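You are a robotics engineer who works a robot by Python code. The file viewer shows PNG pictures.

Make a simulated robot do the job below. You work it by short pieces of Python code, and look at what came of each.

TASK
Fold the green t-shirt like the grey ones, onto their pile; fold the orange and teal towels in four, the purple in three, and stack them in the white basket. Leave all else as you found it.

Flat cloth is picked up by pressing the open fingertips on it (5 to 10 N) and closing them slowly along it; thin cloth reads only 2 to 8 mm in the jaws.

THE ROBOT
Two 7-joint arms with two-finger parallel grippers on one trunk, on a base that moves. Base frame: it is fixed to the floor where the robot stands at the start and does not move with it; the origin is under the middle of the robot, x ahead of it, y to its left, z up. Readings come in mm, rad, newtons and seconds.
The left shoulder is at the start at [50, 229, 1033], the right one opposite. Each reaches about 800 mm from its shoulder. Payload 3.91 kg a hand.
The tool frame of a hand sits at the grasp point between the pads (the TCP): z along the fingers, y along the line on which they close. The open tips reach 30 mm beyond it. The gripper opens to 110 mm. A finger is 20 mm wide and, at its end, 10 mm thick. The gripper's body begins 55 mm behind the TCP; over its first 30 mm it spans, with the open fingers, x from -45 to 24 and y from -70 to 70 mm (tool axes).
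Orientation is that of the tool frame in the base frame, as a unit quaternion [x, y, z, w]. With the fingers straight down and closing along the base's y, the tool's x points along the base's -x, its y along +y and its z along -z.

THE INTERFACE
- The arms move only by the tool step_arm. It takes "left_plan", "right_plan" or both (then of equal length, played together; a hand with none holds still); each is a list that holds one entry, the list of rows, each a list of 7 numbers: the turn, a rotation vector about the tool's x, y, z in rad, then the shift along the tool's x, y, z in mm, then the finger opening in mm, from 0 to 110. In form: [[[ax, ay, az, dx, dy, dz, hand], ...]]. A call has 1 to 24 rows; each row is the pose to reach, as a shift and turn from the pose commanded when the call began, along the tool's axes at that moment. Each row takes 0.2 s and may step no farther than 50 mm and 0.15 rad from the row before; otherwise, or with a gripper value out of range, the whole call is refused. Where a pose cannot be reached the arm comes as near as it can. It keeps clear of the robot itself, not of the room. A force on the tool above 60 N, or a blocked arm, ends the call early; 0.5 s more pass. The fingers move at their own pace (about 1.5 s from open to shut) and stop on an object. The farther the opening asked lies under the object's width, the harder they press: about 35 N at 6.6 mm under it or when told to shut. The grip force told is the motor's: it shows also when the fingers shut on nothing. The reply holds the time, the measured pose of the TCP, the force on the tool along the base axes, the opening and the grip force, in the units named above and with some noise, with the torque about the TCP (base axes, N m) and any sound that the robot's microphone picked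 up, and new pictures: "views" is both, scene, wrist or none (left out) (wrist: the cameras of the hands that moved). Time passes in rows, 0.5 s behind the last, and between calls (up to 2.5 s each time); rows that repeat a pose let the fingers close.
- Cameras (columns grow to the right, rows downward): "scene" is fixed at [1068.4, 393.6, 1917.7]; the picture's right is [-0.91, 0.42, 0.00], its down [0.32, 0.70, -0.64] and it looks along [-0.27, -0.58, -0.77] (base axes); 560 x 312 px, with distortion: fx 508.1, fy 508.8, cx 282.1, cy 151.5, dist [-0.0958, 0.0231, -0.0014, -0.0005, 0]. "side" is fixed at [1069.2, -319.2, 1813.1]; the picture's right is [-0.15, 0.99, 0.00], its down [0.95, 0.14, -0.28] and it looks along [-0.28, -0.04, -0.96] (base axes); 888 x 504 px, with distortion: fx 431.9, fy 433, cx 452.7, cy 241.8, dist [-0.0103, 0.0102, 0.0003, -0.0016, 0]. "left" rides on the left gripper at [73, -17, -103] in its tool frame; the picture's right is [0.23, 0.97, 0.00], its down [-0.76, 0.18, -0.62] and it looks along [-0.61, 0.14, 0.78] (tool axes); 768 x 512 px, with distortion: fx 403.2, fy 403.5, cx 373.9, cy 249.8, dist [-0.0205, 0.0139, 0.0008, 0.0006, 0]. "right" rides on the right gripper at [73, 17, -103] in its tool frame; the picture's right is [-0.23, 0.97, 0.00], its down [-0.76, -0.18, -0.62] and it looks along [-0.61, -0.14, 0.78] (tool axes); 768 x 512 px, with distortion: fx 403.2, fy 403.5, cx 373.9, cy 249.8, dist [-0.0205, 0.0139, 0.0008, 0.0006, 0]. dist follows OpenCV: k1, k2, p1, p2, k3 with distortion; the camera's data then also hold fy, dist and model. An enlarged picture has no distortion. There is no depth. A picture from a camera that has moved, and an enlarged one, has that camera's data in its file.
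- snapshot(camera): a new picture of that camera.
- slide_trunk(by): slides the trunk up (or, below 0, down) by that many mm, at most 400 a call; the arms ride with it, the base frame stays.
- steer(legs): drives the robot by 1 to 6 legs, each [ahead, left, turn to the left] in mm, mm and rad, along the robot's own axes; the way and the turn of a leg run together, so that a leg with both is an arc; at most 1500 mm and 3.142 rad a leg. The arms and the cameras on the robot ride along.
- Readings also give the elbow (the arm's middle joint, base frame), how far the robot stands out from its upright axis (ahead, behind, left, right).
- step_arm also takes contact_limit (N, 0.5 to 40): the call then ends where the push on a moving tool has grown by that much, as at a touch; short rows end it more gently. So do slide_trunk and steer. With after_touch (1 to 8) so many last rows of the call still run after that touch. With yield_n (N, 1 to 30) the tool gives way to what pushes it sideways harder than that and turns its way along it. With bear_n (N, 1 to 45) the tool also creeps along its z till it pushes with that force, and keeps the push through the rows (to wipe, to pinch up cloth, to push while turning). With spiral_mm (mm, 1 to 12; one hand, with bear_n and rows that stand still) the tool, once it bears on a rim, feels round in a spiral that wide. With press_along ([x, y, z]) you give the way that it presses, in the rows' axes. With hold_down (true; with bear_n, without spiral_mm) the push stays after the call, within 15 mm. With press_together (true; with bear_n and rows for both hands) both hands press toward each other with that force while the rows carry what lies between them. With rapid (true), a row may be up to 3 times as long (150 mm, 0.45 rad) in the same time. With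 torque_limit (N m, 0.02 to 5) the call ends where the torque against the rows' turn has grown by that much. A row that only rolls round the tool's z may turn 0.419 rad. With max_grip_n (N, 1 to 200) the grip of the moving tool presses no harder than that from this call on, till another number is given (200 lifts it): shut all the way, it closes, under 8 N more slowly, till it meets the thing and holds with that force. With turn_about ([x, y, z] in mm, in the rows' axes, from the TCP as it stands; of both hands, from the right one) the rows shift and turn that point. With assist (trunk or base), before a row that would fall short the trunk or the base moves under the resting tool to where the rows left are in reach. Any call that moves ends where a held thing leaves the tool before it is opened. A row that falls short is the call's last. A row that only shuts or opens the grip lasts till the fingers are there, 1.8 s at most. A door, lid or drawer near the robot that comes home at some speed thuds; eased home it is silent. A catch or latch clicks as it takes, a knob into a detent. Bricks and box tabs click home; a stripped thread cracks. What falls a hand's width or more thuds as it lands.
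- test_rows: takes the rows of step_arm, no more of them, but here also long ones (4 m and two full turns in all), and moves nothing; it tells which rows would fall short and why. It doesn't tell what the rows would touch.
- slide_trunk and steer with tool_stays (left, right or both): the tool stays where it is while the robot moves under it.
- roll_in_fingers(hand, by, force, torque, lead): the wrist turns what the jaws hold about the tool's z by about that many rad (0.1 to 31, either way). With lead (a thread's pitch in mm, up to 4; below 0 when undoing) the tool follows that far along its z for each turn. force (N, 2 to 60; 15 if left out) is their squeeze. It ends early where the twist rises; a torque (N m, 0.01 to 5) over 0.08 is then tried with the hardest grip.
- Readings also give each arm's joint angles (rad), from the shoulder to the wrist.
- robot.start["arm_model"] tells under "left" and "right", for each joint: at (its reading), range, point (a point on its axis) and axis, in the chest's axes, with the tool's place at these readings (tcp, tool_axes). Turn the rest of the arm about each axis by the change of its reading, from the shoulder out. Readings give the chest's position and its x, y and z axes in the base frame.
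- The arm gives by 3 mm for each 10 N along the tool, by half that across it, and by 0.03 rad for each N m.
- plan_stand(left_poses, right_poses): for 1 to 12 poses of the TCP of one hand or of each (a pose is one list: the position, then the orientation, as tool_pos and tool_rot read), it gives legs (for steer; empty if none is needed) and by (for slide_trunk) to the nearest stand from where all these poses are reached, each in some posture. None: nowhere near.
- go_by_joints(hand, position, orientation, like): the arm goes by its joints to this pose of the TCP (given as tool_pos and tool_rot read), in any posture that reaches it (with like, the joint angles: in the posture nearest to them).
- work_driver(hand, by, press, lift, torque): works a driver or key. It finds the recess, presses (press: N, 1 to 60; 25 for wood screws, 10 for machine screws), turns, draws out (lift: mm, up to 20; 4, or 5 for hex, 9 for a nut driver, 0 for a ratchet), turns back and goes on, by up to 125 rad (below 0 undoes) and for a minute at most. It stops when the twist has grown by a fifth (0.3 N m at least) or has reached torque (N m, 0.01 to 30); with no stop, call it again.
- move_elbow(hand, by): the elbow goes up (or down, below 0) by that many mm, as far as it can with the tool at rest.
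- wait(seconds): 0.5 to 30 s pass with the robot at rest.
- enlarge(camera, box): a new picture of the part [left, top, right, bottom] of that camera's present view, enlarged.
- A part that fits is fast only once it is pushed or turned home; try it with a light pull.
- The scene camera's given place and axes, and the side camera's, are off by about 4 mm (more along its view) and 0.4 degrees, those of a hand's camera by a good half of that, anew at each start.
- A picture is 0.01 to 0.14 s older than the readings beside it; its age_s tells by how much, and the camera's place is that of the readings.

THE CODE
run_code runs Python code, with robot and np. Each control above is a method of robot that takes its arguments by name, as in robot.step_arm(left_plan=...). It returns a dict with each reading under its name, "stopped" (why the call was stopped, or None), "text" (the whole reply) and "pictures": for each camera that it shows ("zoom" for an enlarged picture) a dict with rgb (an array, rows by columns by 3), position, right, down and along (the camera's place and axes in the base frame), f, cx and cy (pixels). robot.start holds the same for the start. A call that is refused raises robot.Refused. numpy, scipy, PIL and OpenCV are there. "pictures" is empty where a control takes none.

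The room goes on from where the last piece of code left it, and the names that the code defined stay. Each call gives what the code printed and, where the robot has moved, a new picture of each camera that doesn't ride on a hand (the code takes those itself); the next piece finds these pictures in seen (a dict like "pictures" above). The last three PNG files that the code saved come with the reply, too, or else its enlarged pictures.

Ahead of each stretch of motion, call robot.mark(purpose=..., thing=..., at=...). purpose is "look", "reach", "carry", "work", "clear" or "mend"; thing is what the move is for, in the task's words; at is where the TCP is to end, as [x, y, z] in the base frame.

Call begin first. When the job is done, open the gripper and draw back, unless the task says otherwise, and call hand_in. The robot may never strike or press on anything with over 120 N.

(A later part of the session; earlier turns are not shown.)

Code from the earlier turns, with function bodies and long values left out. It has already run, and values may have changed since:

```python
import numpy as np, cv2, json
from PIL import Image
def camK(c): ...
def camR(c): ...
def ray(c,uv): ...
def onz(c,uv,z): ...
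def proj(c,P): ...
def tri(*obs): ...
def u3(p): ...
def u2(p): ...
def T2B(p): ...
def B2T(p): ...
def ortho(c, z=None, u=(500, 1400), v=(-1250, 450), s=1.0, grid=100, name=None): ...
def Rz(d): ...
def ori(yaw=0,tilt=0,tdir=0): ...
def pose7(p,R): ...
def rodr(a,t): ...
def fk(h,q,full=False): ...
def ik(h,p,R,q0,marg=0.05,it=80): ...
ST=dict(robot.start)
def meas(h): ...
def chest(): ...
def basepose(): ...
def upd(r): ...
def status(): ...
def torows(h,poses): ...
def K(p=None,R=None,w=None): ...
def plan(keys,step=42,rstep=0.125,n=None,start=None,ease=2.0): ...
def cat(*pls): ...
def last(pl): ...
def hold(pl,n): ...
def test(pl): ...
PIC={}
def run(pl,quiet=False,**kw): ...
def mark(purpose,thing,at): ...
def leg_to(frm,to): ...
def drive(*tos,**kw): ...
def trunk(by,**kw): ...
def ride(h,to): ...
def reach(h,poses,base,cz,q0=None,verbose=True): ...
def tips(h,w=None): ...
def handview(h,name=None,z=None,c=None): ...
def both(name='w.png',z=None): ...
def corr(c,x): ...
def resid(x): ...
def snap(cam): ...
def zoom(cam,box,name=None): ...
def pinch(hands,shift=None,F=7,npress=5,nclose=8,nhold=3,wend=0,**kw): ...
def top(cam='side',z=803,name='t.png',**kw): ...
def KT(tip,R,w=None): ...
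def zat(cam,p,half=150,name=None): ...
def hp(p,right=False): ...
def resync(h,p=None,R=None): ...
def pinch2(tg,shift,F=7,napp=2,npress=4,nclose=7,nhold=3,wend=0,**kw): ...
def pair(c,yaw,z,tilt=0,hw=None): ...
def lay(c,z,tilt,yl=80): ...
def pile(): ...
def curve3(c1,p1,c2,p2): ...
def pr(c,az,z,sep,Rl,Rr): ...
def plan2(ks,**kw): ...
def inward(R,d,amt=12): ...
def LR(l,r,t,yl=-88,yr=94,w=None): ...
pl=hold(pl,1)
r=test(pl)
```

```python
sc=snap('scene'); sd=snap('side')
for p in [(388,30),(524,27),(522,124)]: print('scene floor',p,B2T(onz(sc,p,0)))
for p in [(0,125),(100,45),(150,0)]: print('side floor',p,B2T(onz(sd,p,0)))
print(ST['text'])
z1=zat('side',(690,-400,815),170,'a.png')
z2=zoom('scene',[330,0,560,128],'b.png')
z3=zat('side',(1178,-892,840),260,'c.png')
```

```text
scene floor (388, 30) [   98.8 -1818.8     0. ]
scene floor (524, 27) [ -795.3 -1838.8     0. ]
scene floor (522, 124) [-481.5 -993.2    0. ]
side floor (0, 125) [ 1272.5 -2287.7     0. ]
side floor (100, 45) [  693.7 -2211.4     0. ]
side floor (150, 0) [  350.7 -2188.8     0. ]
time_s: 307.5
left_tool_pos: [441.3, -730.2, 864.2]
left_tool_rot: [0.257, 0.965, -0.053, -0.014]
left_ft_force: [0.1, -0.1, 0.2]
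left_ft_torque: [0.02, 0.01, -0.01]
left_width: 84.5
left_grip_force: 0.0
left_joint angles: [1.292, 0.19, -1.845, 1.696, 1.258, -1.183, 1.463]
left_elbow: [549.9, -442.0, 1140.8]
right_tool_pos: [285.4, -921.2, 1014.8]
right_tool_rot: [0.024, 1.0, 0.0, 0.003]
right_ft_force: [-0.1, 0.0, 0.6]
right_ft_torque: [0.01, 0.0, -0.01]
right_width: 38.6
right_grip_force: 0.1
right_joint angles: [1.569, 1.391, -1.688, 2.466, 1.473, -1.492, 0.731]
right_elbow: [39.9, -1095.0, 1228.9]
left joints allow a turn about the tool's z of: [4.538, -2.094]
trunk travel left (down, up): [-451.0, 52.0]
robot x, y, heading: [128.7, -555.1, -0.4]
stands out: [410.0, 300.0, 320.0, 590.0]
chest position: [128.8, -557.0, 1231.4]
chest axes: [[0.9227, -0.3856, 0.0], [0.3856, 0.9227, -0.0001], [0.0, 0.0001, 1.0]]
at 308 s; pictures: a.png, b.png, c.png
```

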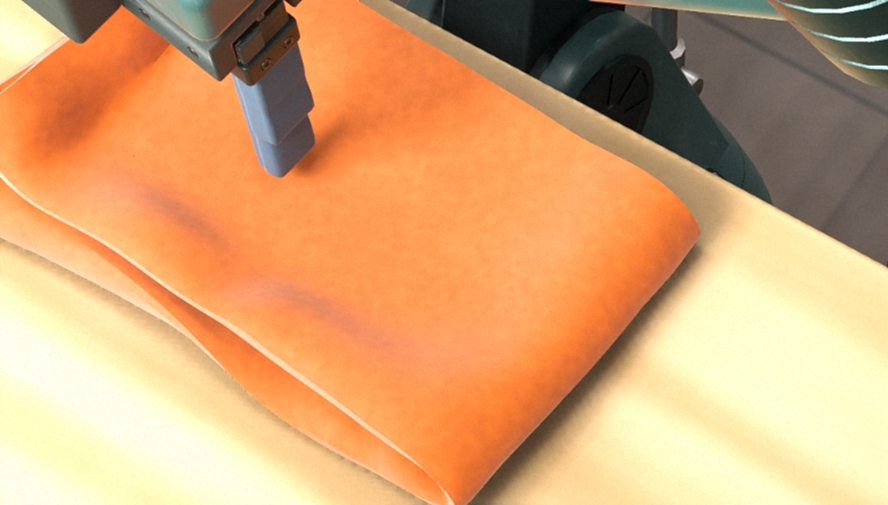

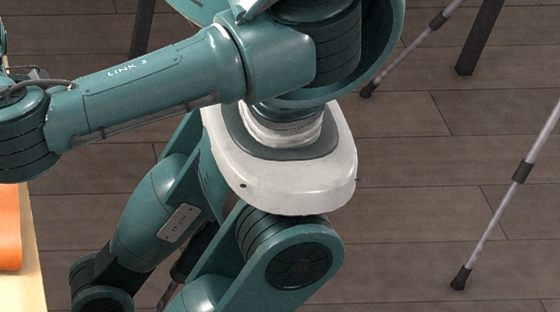

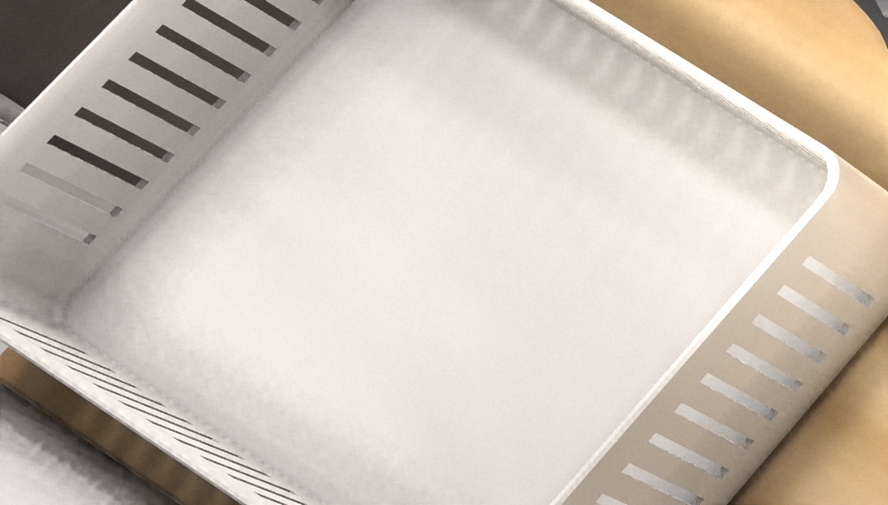

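```python
Rg=ori(-5,10,-95)
pl=plan({'left':[KT((688,-508,868),ori(-7,6,-97),84),KT((693,-430,885),ori(-6,8,-96),62),KT((697,-341,842),Rg,44)]},step=38)
r=test(pl)
if 'every row' in r['text']:
    mark('reach','orange towel',(697,-337,836))
    run(pl)
    c=top(z=815,u=(560,900),v=(-700,-200),s=2)
    zat('scene',(690,-450,830),200,'s.png')
    handview('left','w.png',z=812);
```

```text
test(8 rows): every row is in reach
t 309.5 stopped: None | base [ 332.8 -464.9   -0.1] chest z 1230.6
  left [ 696.7 -335.3  871.6] z-axis [-0.01, -0.17, -0.98] w 45.7 grip 0.1 F [ 0.   0.  -0.1] elbow [ 612.8  -36.2 1168.2] q [1.33, 0.76, -1.88, 1.99, 1.26, -1.06, 1.2]
  right [ 617.5 -740.8 1014.7] z-axis [0.01, 0.0, -1.0] w 38.6 grip 0.0 F [-0.2  0.   0.6] elbow [ 457.6 -995.6 1228. ] q [1.57, 1.39, -1.69, 2.47, 1.48, -1.49, 0.73]
  > left joints allow a turn about the tool's z of: [4.189, -1.92]
at 310 s; pictures: scene, side, t.png, s.png, w.png
```

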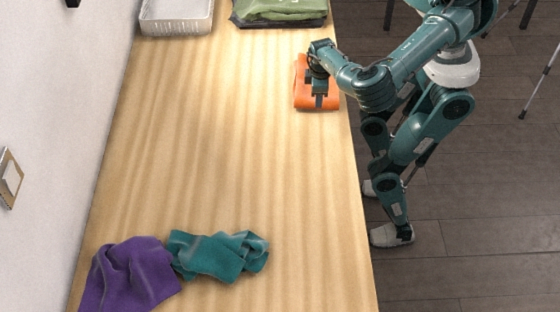

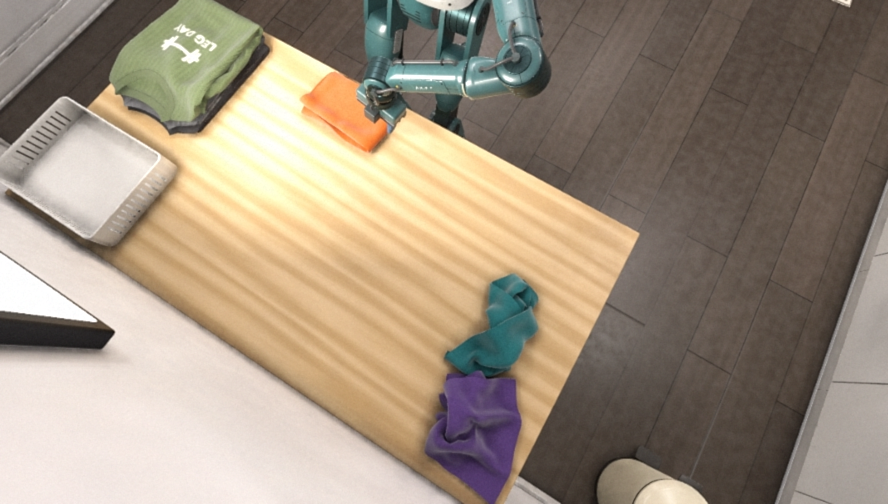

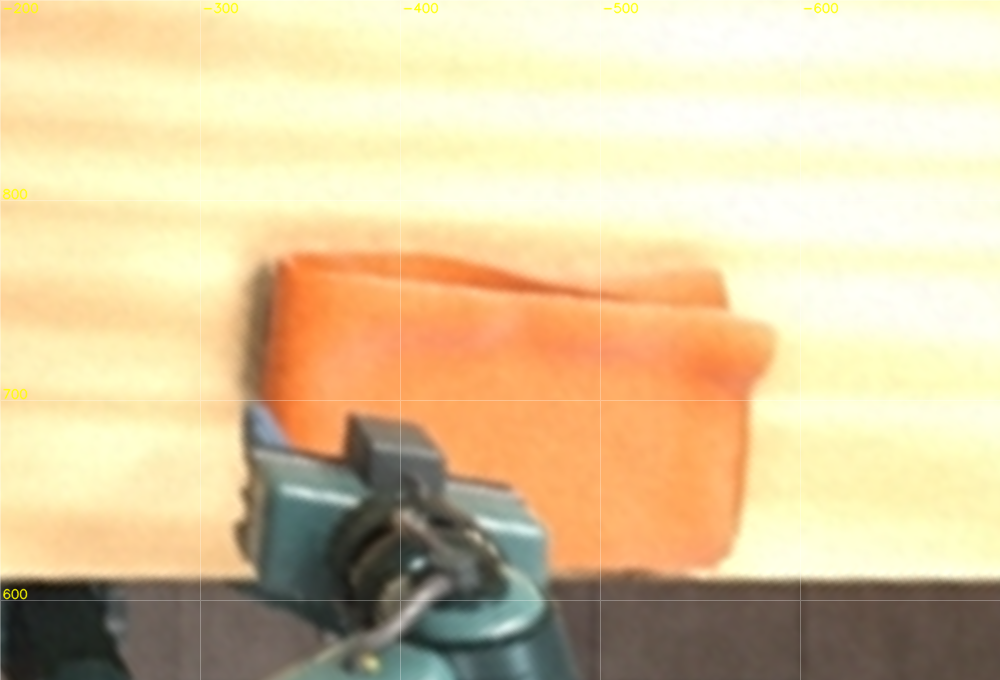

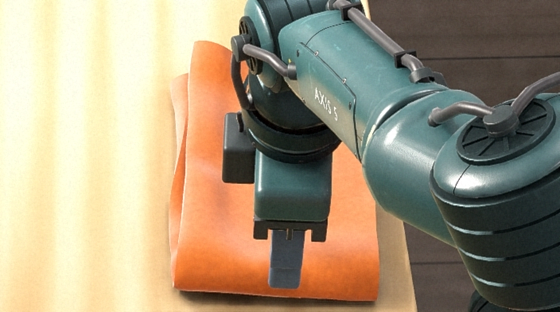

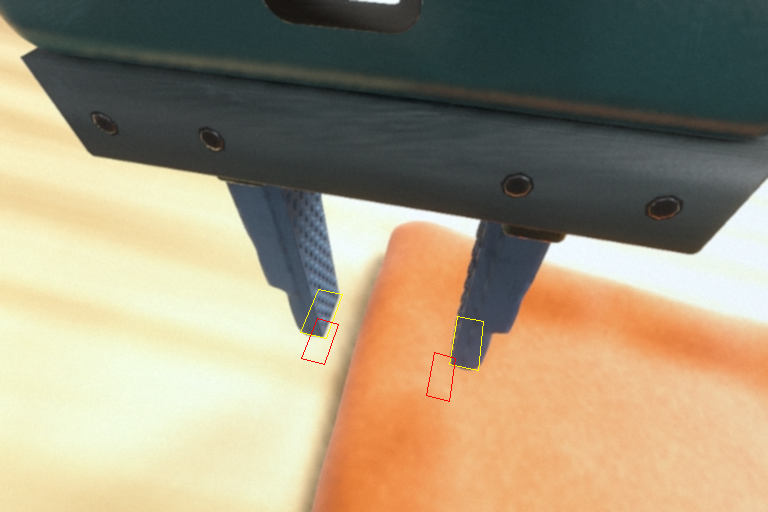

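```python
r=pinch2({'left':((697,-340,809),Rg,44)},{'left':(-1.3,-15,0)},F=7,napp=3,npress=3,nclose=7,nhold=3)
zat('scene',(690,-400,830),160,'s.png')
handview('left','w.png',z=812);
for base,cz in [((430,-780,-60),1231),((420,-760,-50),1231),((430,-780,-60),1150)]:
    print(base,cz)
    reach('left',[KT((1178,-1000,1130),ori(0,10,-90))[:2],KT((1178,-1000,1030),ori(0,15,-90))[:2],KT((1178,-900,920),ori(0,25,-90))[:2],KT((1178,-795,815),ori(0,0,-90))[:2]],base,cz)
```

```text
t 312.9 stopped: None | base [ 332.4 -464.9   -0.1] chest z 1230.6
  left [ 696.3 -349.3  841. ] z-axis [-0.02, -0.18, -0.98] w 10.0 grip 31.4 F [0.4 2.4 8.4] elbow [ 619.1  -51.1 1146.8] q [1.25, 0.7, -1.88, 1.91, 1.21, -1.02, 1.22]
  right [ 617.2 -740.8 1014.9] z-axis [0.01, 0.0, -1.0] w 38.6 grip 0.0 F [-0.1 -0.   0.5] elbow [ 457.6 -995.6 1228. ] q [1.57, 1.39, -1.69, 2.47, 1.48, -1.49, 0.73]
  > left joints allow a turn about the tool's z of: [4.363, -1.92]
(430, -780, -60) 1231
left [1178.  -994.8 1159.5] err 0.1 0.0 q [1.82, 0.89, -1.62, 0.61, 1.67, -1.66, 0.79] elbow [ 952.8 -772.9 1283.1] d 594 
left [1178.  -992.2 1059. ] err 0.0 0.0 q [1.6, 1.03, -1.59, 0.83, 1.75, -1.4, 0.83] elbow [ 963.  -733.  1236.5] d 575 
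left [1178.  -887.3  947.2] err 0.0 0.0 q [1.27, 1.36, -1.58, 1.07, 2.05, -1.0, 0.58] elbow [ 952.3 -628.3 1205.9] d 545 
left [1178. -795.  845.] err 0.0 0.0 q [1.15, 1.25, -1.74, 0.9, 1.84, -1.05, 0.63] elbow [ 955.1 -655.2 1180.5] d 567 
(420, -760, -50) 1231
left [1178.  -994.8 1159.5] err 26.6 0.03 q [1.77, 0.39, -1.7, 0.08, 1.8, -1.63, 0.58] elbow [ 890.2 -807.4 1286.6] d 611 (other posture)
left [1178.  -992.2 1059. ] err 9.5 0.02 q [1.63, 0.29, 1.95, 0.2, -1.73, -1.44, 0.38] elbow [ 896.7 -805.9 1241.7] d 611 (other posture)
left [1178.  -887.3  947.2] err 0.2 0.0 q [1.57, 0.28, 2.13, 0.75, -1.54, -1.27, -0.23] elbow [ 894.5 -809.6 1220. ] d 583 
left [1178. -795.  845.] err 0.3 0.0 q [1.29, 0.36, 1.99, 0.49, -1.72, -1.19, -0.0] elbow [ 898.  -776.6 1143.8] d 601 
(430, -780, -60) 1150
left [1178.  -994.8 1159.5] err 2.6 0.01 q [1.96, 0.63, -1.62, 0.13, 1.58, -1.81, 0.56] elbow [ 918.4 -836.6 1249.4] d 611 (other posture)
left [1178.  -992.2 1059. ] err 0.3 0.0 q [2.14, 0.43, 2.52, 0.75, 0.59, 1.3, -2.91] elbow [ 895.2 -849.5 1284.8] d 582 (other posture)
left [1178.  -887.3  947.2] err 0.0 0.0 q [1.87, 0.39, 2.05, 1.14, -1.68, -1.35, -0.44] elbow [ 904.4 -876.5 1223. ] d 535 (other posture)
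left [1178. -795.  845.] err 0.0 0.0 q [1.57, 0.39, 2.0, 1.08, -1.78, -1.19, -0.39] elbow [ 910.7 -882.5 1141.3] d 544
at 313 s; pictures: scene, side, s.png, w.png
```

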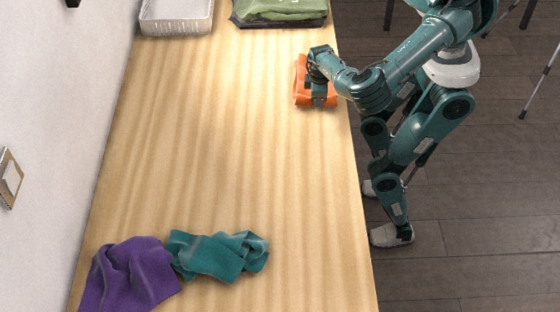

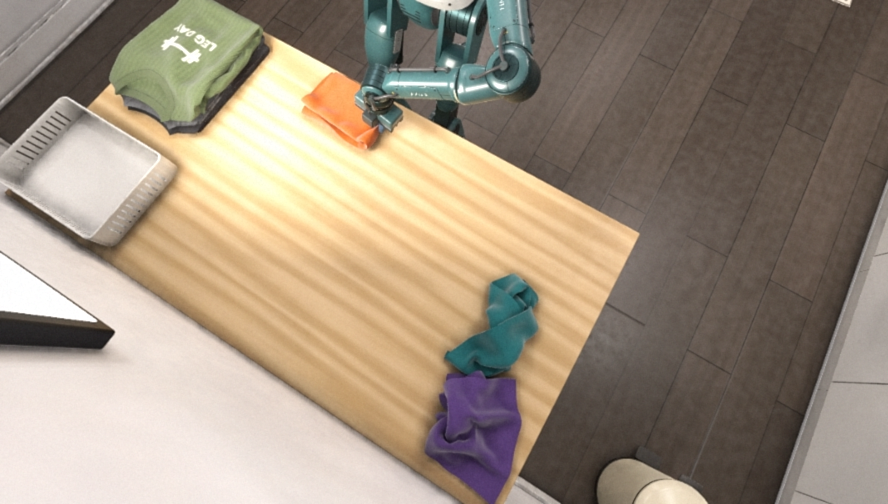

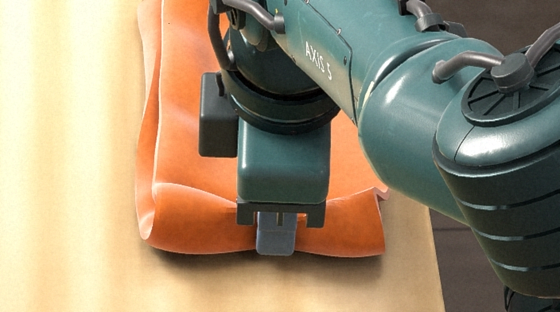

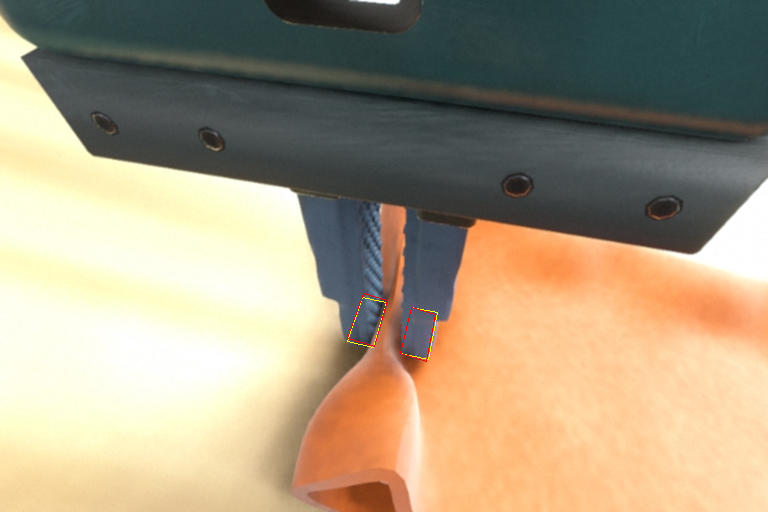

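```python
zs=zoom('scene',[340,0,560,260]); Image.fromarray(zs['rgb']).save('a.png'); print(zs['rgb'].shape)
zd=zoom('side',[340,0,580,150]); Image.fromarray(zd['rgb']).save('b.png'); print(zd['rgb'].shape)
print(robot.start['text'][:3000])
```

```text
(312, 560, 3)
(505, 888, 3)
time_s: 0.0
left_tool_pos: [415.9, -48.1, 1033.5]
left_tool_rot: [-0.004, 1.0, 0.002, 0.004]
left_ft_force: [0.0, 0.0, 0.0]
left_ft_torque: [0.0, 0.0, 0.0]
left_width: 110.0
left_grip_force: 0.0
left_joint angles: [2.059, 0.08, -1.58, 1.375, 2.037, -1.695, 1.328]
left_elbow: [323.9, 233.9, 1178.1]
right_tool_pos: [319.5, -391.4, 944.0]
right_tool_rot: [-0.003, 1.0, 0.003, 0.004]
right_ft_force: [0.0, 0.0, 0.0]
right_ft_torque: [0.0, 0.0, 0.0]
right_width: 110.0
right_grip_force: 0.0
right_joint angles: [0.236, 1.845, -0.033, 2.133, -1.232, 1.592, -2.618]
right_elbow: [50.1, -527.9, 1117.9]
trunk travel left (down, up): [-253.0, 250.0]
robot x, y, heading: [-1.3, -1.9, 0.005]
stands out: [460.0, 300.0, 300.0, 600.0]
chest position: [-0.1, -0.2, 1032.6]
chest axes: [[1.0, 0.0, 0.0], [0.0, 1.0, 0.0], [0.0, 0.0, 1.0]]
at 313 s; pictures: a.png, b.png
```

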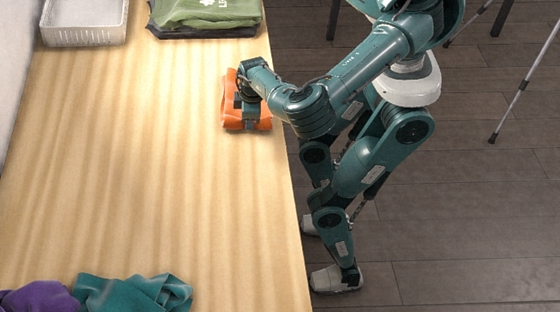

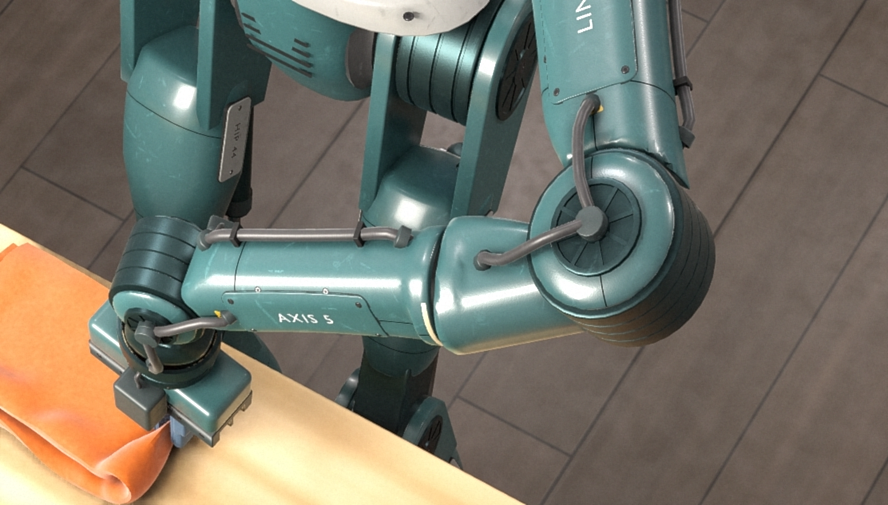

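```python
zs=zoom('scene',[400,40,560,130]); Image.fromarray(zs['rgb']).resize((1120,624),Image.LANCZOS).save('a.png')
zs2=zoom('scene',[350,110,530,210]); Image.fromarray(zs2['rgb']).resize((1120,624),Image.LANCZOS).save('c.png')
b=np.r_[basepose()[:2],0]
sc=snap('scene')
P,e=tri((sc,(456,105)),(zd,(518,63))); print('hip hub',B2T(P)-b,e)
print('toe',B2T(onz(sc,(369,238),30))-b,'heel',B2T(onz(sc,(413,232),30))-b)
```

```text
hip hub [-42.8 182.4 859.2] [3.5, 3.5]
toe [104.9 138.5  30. ] heel [-90.4 117.   30. ]
at 313 s; pictures: a.png, c.png
```

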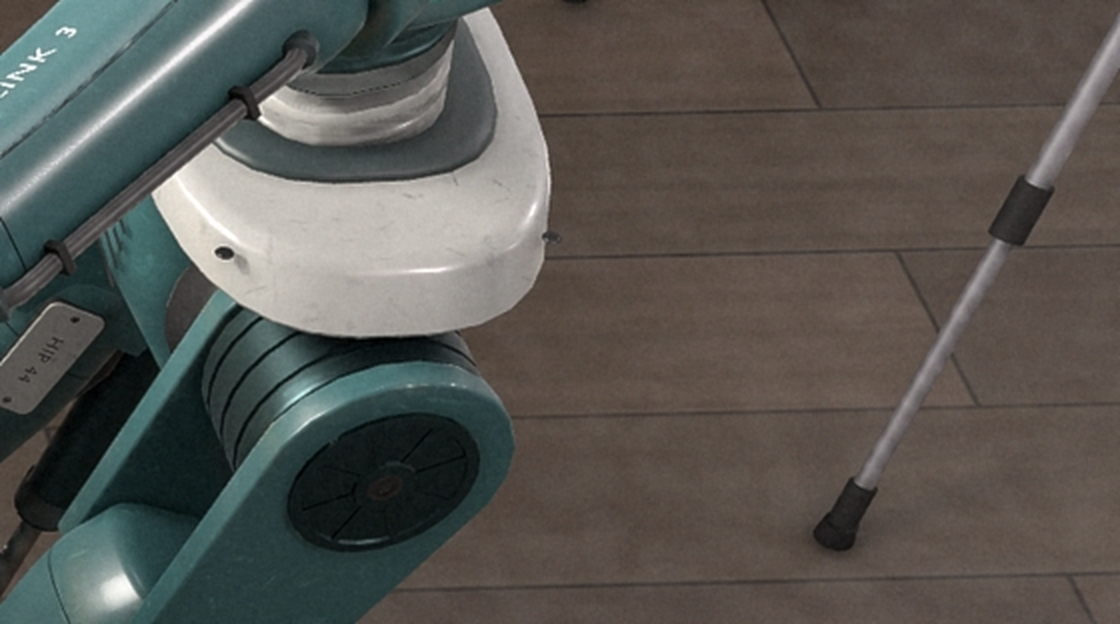

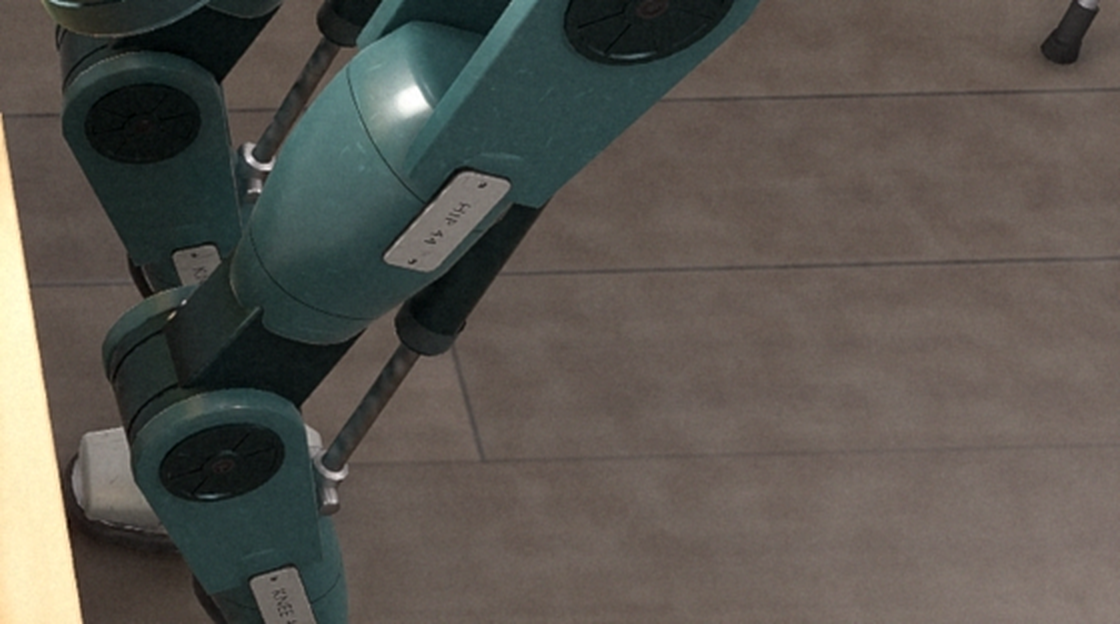

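```python
def onv(c,uv,vv):
    o=B2T(np.array(c['position'],float)); d=B2T(ray(c,uv)[0]*1000)/1000; return o+d*(vv-o[1])/d[1]
print('knee hub',onv(zs2,(111,233.5),b[1]+172)-b,'knee front',onv(zs2,(66,228),b[1]+172)-b, 'thigh plate front', onv(zs2,(203,85),b[1]+182)-b, onv(zs,(83,272),b[1]+182)-b,onv(zs,(123,212),b[1]+182)-b)
print('rim corners', [np.round(B2T(onz(z3,p,880))).tolist() for p in [(836,165)]])
for base,cz in [((400,-800,-90),1231),((395,-790,-80),1231),((390,-770,-70),1231)]:
    print(base,cz)
    reach('left',[K(ride('left',base)+[0,0,290],ori(base[2]+20))[:2],KT((950,-1020,1110),ori(-25,5,-90))[:2],KT((1175,-1000,1110),ori(0,10,-90))[:2],KT((1175,-1000,1030),ori(0,15,-90))[:2],KT((1175,-900,920),ori(0,25,-90))[:2],KT((1175,-795,815),ori(0,0,-90))[:2]],base,cz)
```

```text
knee hub [100.4 172.  449.8] knee front [156.  172.  463.3] thigh plate front [ 47.5 182.  723.5] [ 40.  182.  807.2] [ 20.7 182.  882.4]
rim corners [[1058.0, -733.0, 880.0]]
(400, -800, -90) 1231
left [  516.  -1163.8  1131. ] err 0.0 0.0 q [1.81, 0.68, -1.53, 2.07, 1.83, -1.65, 1.76] elbow [  807.7 -1096.6  1292.3] d 345 
left [  950.  -1017.4  1139.9] err 0.0 0.0 q [1.9, 2.04, -1.43, 1.98, 1.62, -1.95, 1.08] elbow [ 915.  -734.6 1194.1] d 368 
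left [1175.  -994.8 1139.5] err 0.1 0.0 q [1.86, 1.77, -1.33, 0.91, 1.33, -1.84, 0.68] elbow [ 936.9 -809.5 1223.9] d 565 
left [1175.  -992.2 1059. ] err 0.0 0.0 q [1.87, 1.9, -1.63, 1.0, 1.58, -1.54, 0.68] elbow [ 929.1 -773.9 1206.4] d 554 
left [1175.  -887.3  947.2] err 0.1 0.0 q [2.01, 2.18, -1.9, 0.97, 1.77, -1.3, 0.33] elbow [ 894.2 -706.1 1157. ] d 559 
left [1175. -795.  845.] err 0.1 0.0 q [2.1, 2.11, -2.32, 0.75, 1.6, -1.19, 0.3] elbow [ 902.9 -730.7 1145.9] d 583 
(395, -790, -80) 1231
left [  572.5 -1128.1  1131. ] err 0.0 0.0 q [1.81, 0.68, -1.53, 2.07, 1.83, -1.65, 1.76] elbow [  848.  -1011.3  1292.3] d 345 
left [  950.  -1017.4  1139.9] err 0.0 0.0 q [1.86, 1.72, -1.5, 1.88, 1.64, -1.83, 1.13] elbow [ 929.4 -719.7 1224.5] d 391 
left [1175.  -994.8 1139.5] err 0.1 0.0 q [1.86, 1.47, -1.49, 0.8, 1.46, -1.74, 0.72] elbow [ 939.4 -792.8 1246.9] d 577 
left [1175.  -992.2 1059. ] err 0.0 0.0 q [1.65, 1.59, -1.6, 0.92, 1.74, -1.44, 0.71] elbow [ 937.2 -759.4 1231.5] d 564 
left [1175.  -887.3  947.2] err 0.0 0.0 q [1.59, 1.82, -2.03, 0.98, 2.27, -1.03, 0.31] elbow [ 918.6 -687.2 1221. ] d 557 
left [1175. -795.  845.] err 0.2 0.0 q [1.38, 1.57, -2.52, 0.78, 2.56, -0.88, 0.22] elbow [ 935.9 -753.6 1212.9] d 580 
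(390, -770, -70) 1231
left [  623.5 -1072.2  1131. ] err 0.0 0.0 q [1.81, 0.68, -1.53, 2.07, 1.83, -1.65, 1.76] elbow [ 874.5 -909.3 1292.3] d 345 
left [  950.  -1017.4  1139.9] err 0.0 0.0 q [1.81, 1.37, -1.54, 1.71, 1.66, -1.74, 1.14] elbow [ 931.  -711.1 1251.2] d 431 
left [1175.  -994.8 1139.5] err 0.1 0.0 q [1.8, 1.05, -1.55, 0.45, 1.57, -1.67, 0.63] elbow [ 922.4 -808.5 1270.7] d 604 
left [1175.  -992.2 1059. ] err 0.1 0.0 q [1.57, 1.2, -1.5, 0.67, 1.72, -1.44, 0.68] elbow [ 931.6 -766.8 1231.7] d 589 
left [1175.  -887.3  947.2] err 0.0 0.0 q [1.15, 1.5, -1.57, 0.89, 2.25, -1.03, 0.38] elbow [ 924.7 -669.8 1213.9] d 568 
left [1175. -795.  845.] err 0.1 0.0 q [0.98, 1.34, -1.72, 0.67, 2.1, -1.04, 0.41] elbow [ 926.7 -705.2 1179. ] d 589
at 313 s; pictures: none, as the robot has not moved
```

```python
BB=(395,-850,-62)
pl=plan({'left':[KT((698,-356,850),ori(-5,10,-95)),KT((715,-350,960),ori(0,5,-90)),KT((745,-310,1130),ori(14,0,0))]},step=40)
r=test(pl)
if 'every row' in r['text']:
    mark('carry','orange towel',(1175,-795,845))
    run(pl)
    zat('scene',(745,-310,1020),300,'s.png'); zat('side',(745,-310,1020),260,'b.png')
    handview('left','w.png',z=812);
```

```text
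test(11 rows): every row is in reach
t 315.5 stopped: None | base [ 332.9 -465.    -0.1] chest z 1230.5
  left [ 744.6 -308.9 1157.9] z-axis [-0.0, -0.01, -1.0] w 8.5 grip 25.9 F [-0.1 -0.1 -0.5] elbow [ 615.1  -40.8 1300.9] q [1.86, 0.74, -1.54, 1.9, 1.85, -1.7, 1.42]
  right [ 617.6 -740.8 1014.8] z-axis [0.01, 0.0, -1.0] w 38.6 grip 0.0 F [0.  0.  0.6] elbow [ 457.6 -995.6 1228. ] q [1.57, 1.39, -1.69, 2.47, 1.48, -1.49, 0.73]
  > left joints allow a turn about the tool's z of: [4.363, -1.571]
at 317 s; pictures: scene, side, s.png, b.png, w.png
```

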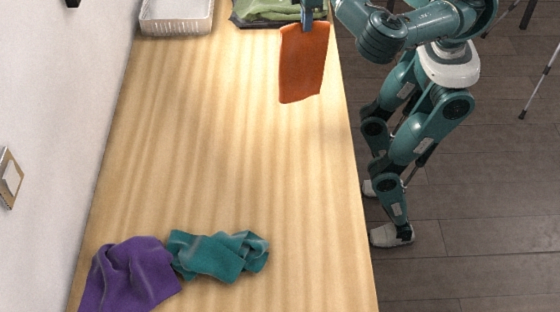

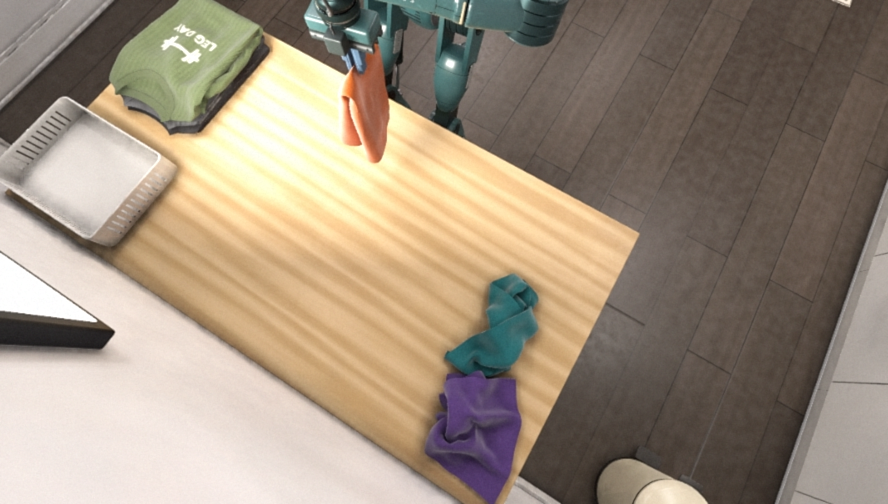

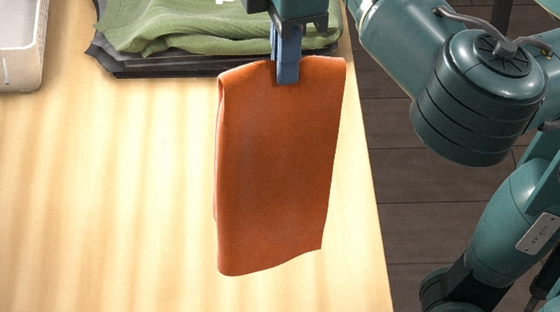

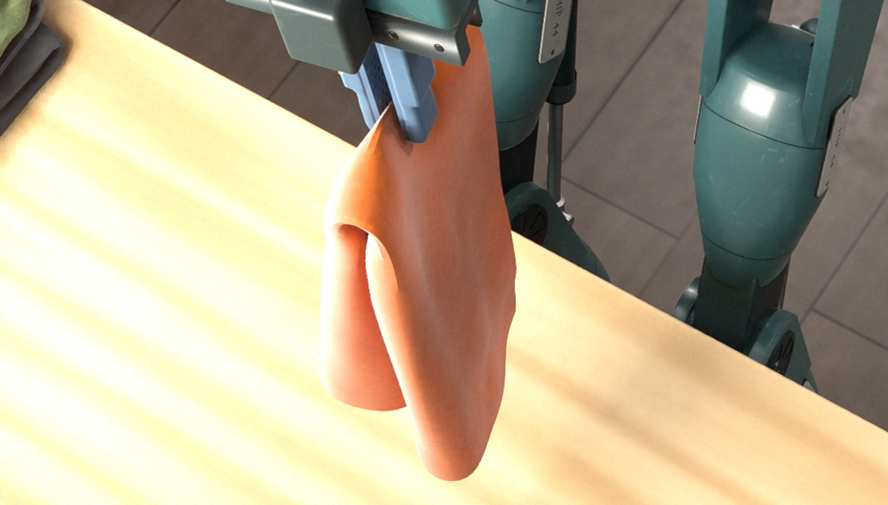

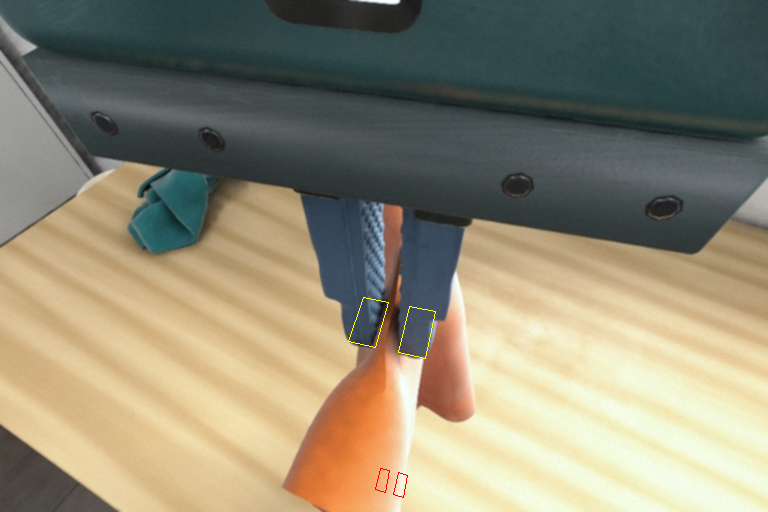

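```python
r=drive((350,-660,-31),BB)
zb=zat('side',(1178,-892,840),300,'b.png')
handview('left','w.png',z=812);
```

```text
t 325.7 stopped: stopped in leg 2: the robot was blocked (the scanner: something stands in the base's way); the commanded pose is now the measured one | base [ 397.  -835.   -58.6] chest z 1230.5
  left [  745.  -1104.8  1157.1] z-axis [-0.01, -0.0, -1.0] w 8.2 grip 25.2 F [-0.  -0.2 -0.7] elbow [ 905.6 -853.5 1300.9] q [1.86, 0.74, -1.55, 1.9, 1.85, -1.7, 1.42]
  right [  310.1 -1221.5  1014.6] z-axis [0.0, -0.0, -1.0] w 38.6 grip 0.2 F [-0.1  0.1  0.5] elbow [    9.7 -1217.7  1228. ] q [1.57, 1.39, -1.69, 2.47, 1.48, -1.49, 0.73]
  > stops so far: 1
  > stopped in leg 2: the robot was blocked (the scanner: something stands in the base's way); the commanded pose is now the measured one
at 326 s; pictures: scene, side, b.png, w.png
```

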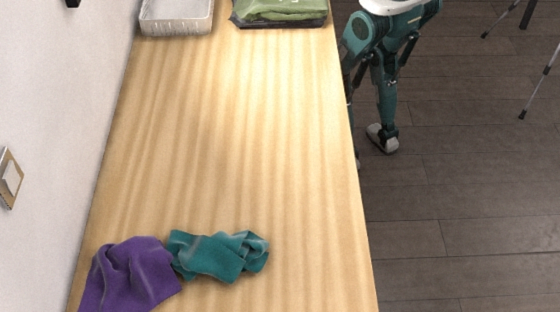

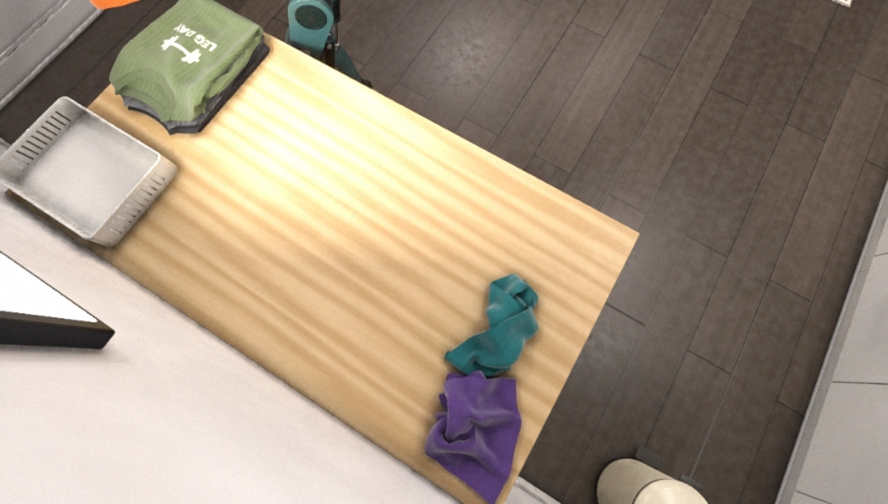

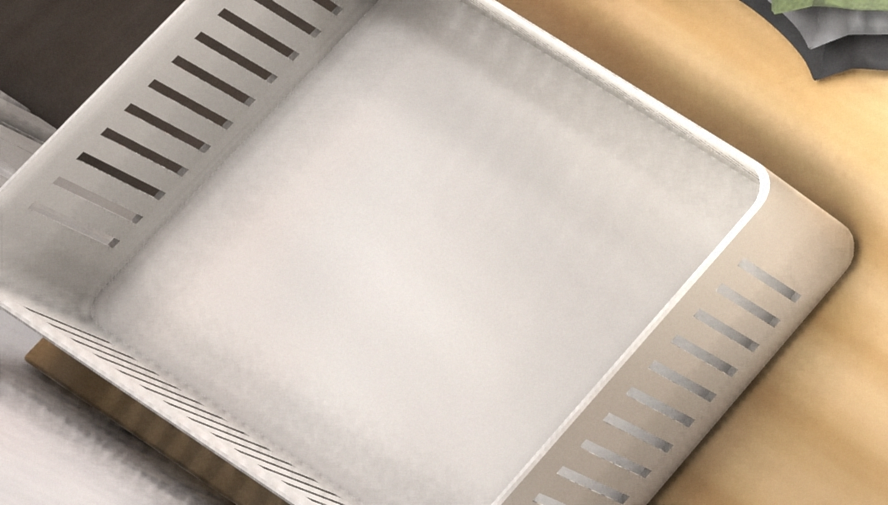

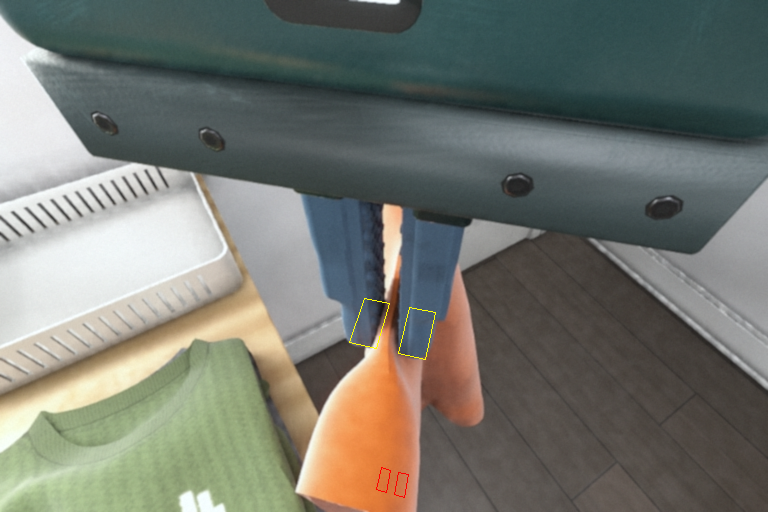

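```python
cl=PIC['left']; sd=snap('side')
P,e=tri((cl,hp((226,252))),(sd,(65,98))); print('front right rim corner',B2T(P),e)
for p in [(0,162),(65,98),(158,156),(97,242)]: print(p,B2T(onz(sd,p,880)))
for p in [(0,213),(140,168),(190,172),(226,252),(0,335)]: print('hand',p,B2T(onz(cl,hp(p),880)))
ortho(sd,z=880,u=(980,1380),v=(-1130,-660),s=2,grid=50,name='t.png')
reach('left',[KT((950,-1020,1120),ori(-25,5,-90))[:2],KT((1170,-985,1110),ori(0,15,-90))[:2],KT((1170,-1000,1030),ori(0,20,-90))[:2],KT((1170,-900,920),ori(0,25,-90))[:2],KT((1170,-800,820),ori(0,0,-90))[:2]],basepose(),1231);
```

```text
front right rim corner [ 1059.1 -1053.9   872.9] [2.5, 2.5]
(0, 162) [ 1264.3 -1044.2   880. ]
(65, 98) [ 1058.1 -1042.    880. ]
(158, 156) [1060.4 -736.4  880. ]
(97, 242) [1293.4 -708.7  880. ]
hand (0, 213) [1276.7 -819.   880. ]
hand (140, 168) [1279.  -995.1  880. ]
hand (190, 172) [ 1231.4 -1055.9   880. ]
hand (226, 252) [ 1055.1 -1055.3   880. ]
hand (0, 335) [1066.8 -817.9  880. ]
left [  950.  -1017.4  1149.9] err 0.0 0.0 q [1.85, 1.23, -1.57, 1.74, 1.71, -1.72, 1.11] elbow [ 923.5 -710.7 1265. ] d 425 
left [1170.  -977.2 1139. ] err 0.0 0.0 q [1.78, 1.07, -1.58, 0.73, 1.71, -1.6, 0.7] elbow [ 927.1 -760.2 1265.8] d 584 
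left [1170.  -989.7 1058.2] err 0.0 0.0 q [1.57, 1.13, -1.55, 0.81, 1.83, -1.36, 0.68] elbow [ 928.8 -745.4 1231.9] d 576 
left [1170.  -887.3  947.2] err 0.2 0.0 q [1.24, 1.36, -1.57, 0.92, 2.13, -1.07, 0.39] elbow [ 915.3 -670.9 1203.5] d 565 
left [1170. -800.  850.] err 0.1 0.0 q [1.12, 1.23, -1.72, 0.72, 1.93, -1.08, 0.44] elbow [ 918.8 -703.3 1174.1] d 585
at 327 s; pictures: t.png
```

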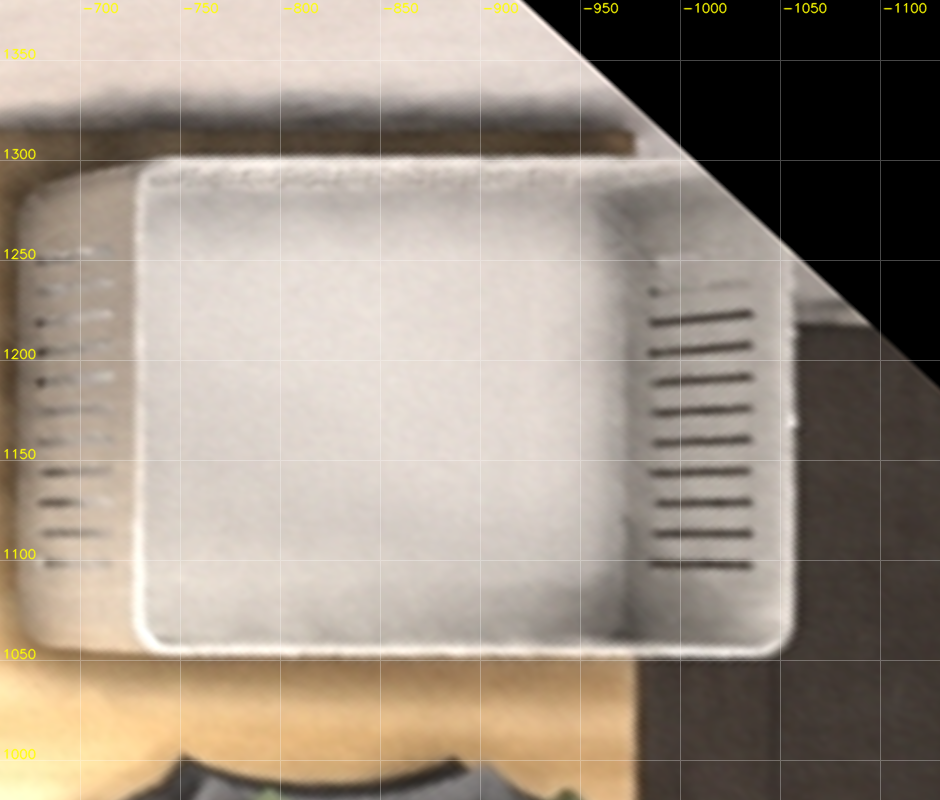

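```python
pl=plan({'left':[KT((930,-1050,1130),ori(-25,4,-90)),KT((1120,-992,1125),ori(-5,10,-90)),KT((1168,-985,1100),ori(0,12,-90)),KT((1170,-988,1050),ori(0,12,-90))]},step=36)
r=test(pl)
if 'every row' in r['text']:
    run(pl)
    zb=zoom('side',[0,50,240,250],'b.png')
    handview('left','w.png',z=806);
```

```text
test(16 rows): every row is in reach
t 330.4 stopped: None | base [ 397.  -834.8  -58.6] chest z 1232.3
  left [1170.2 -981.8 1076.8] z-axis [-0.01, -0.2, -0.98] w 8.2 grip 24.8 F [-0.2  0.  -0.8] elbow [ 929.1 -767.  1244.1] q [1.64, 1.06, -1.57, 0.73, 1.71, -1.51, 0.69]
  right [  310.1 -1221.5  1014.5] z-axis [0.0, -0.0, -1.0] w 38.6 grip 0.2 F [-0.3  0.1  0.4] elbow [    9.8 -1217.9  1229.9] q [1.57, 1.39, -1.69, 2.47, 1.47, -1.49, 0.73]
  > left joints allow a turn about the tool's z of: [3.665, -2.269]
  > stops so far: 1
at 331 s; pictures: scene, side, b.png, w.png
```

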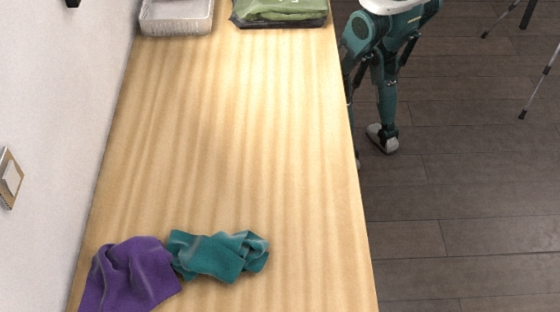

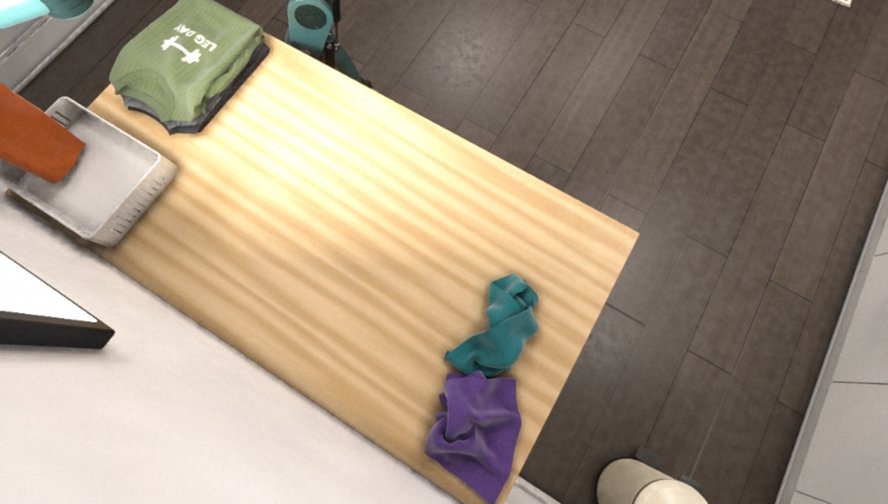

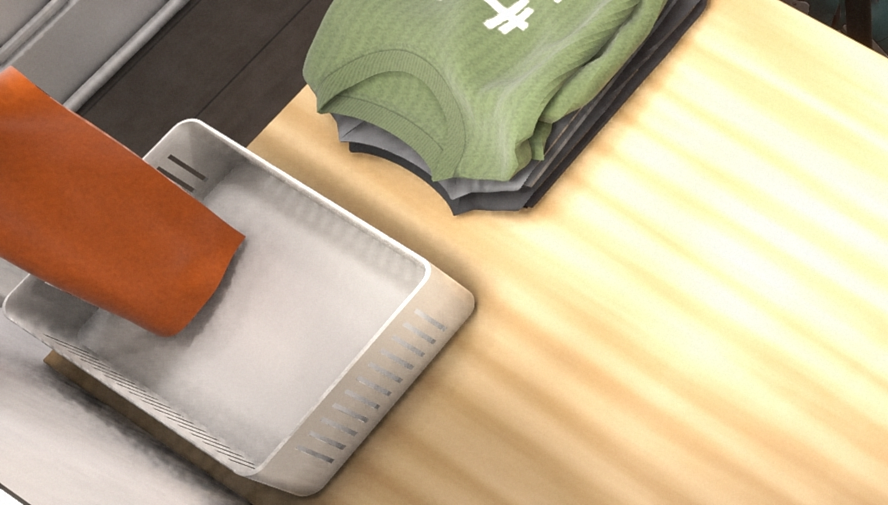

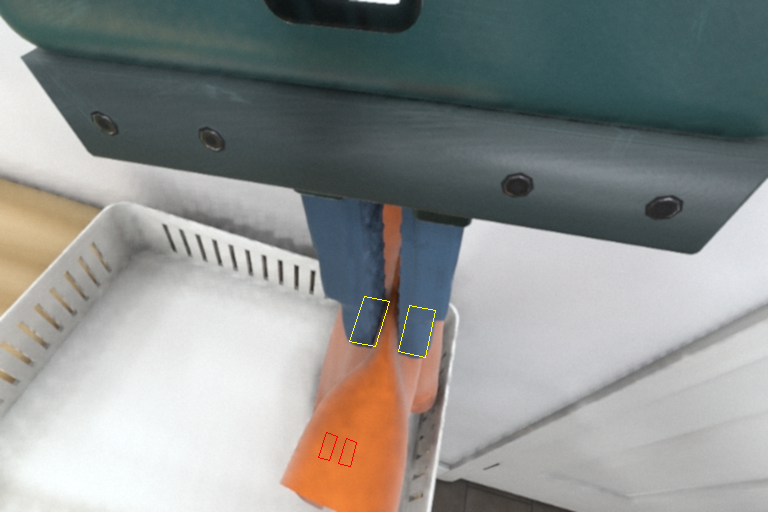

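```python
for p in [(245,238),(175,335)]:
    print([np.round(onv(zb,p,vv)).tolist() for vv in (-975,-990,-1005)])
cl=PIC['left']
for p in [(425,411),(318,400)]: print([np.round(B2T(onz(cl,hp(p),z))).tolist() for z in (810,830,850)])
print([np.round(B2T(onz(cl,hp(p),878))).tolist() for p in [(118,203),(455,305),(434,500),(0,320)]],[np.round(B2T(onz(cl,hp(p),805))).tolist() for p in [(140,250),(0,420),(300,297)]])
```

```text
[[1126.0, -975.0, 817.0], [1127.0, -990.0, 803.0], [1127.0, -1005.0, 789.0]]
[[1243.0, -975.0, 801.0], [1245.0, -990.0, 787.0], [1247.0, -1005.0, 773.0]]
[[1222.0, -1056.0, 810.0], [1215.0, -1052.0, 830.0], [1208.0, -1047.0, 850.0]]
[[1203.0, -959.0, 810.0], [1197.0, -960.0, 830.0], [1192.0, -961.0, 850.0]]
[[1296.0, -737.0, 878.0], [1299.0, -1051.0, 878.0], [1143.0, -1058.0, 878.0], [1173.0, -733.0, 878.0]] [[1296.0, -734.0, 805.0], [1121.0, -732.0, 805.0], [1299.0, -906.0, 805.0]]
at 331 s; pictures: none, as the robot has not moved
```

```python
pl=plan({'left':[KT((1170,-1032,1044),ori(0,20,-90)),KT((1170,-1030,1026),ori(0,22,-90)),KT((1170,-975,1010),ori(0,25,-90)),KT((1170,-900,938),ori(0,28,-90))]},step=26)
r=test(pl)
if 'every row' in r['text']:
    run(pl)
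    zb=zoom('side',[0,70,200,250],'b.png')
    handview('left','w.png',z=806);
```

```text
test(11 rows): every row is in reach
t 334.1 stopped: None | base [ 397.  -834.8  -58.6] chest z 1232.3
  left [1169.4 -886.4  963.4] z-axis [0.0, -0.47, -0.88] w 8.0 grip 24.5 F [-0.2 -0.2 -0.8] elbow [ 911.3 -659.4 1205.8] q [1.16, 1.4, -1.43, 0.95, 2.13, -1.08, 0.39]
  right [  310.1 -1221.5  1014.6] z-axis [0.0, -0.0, -1.0] w 38.6 grip 0.0 F [-0.2  0.3  0.4] elbow [    9.8 -1217.9  1229.9] q [1.57, 1.39, -1.69, 2.47, 1.47, -1.49, 0.73]
  > left joints allow a turn about the tool's z of: [3.316, -2.618]
  > stops so far: 1
at 335 s; pictures: scene, side, b.png, w.png
```

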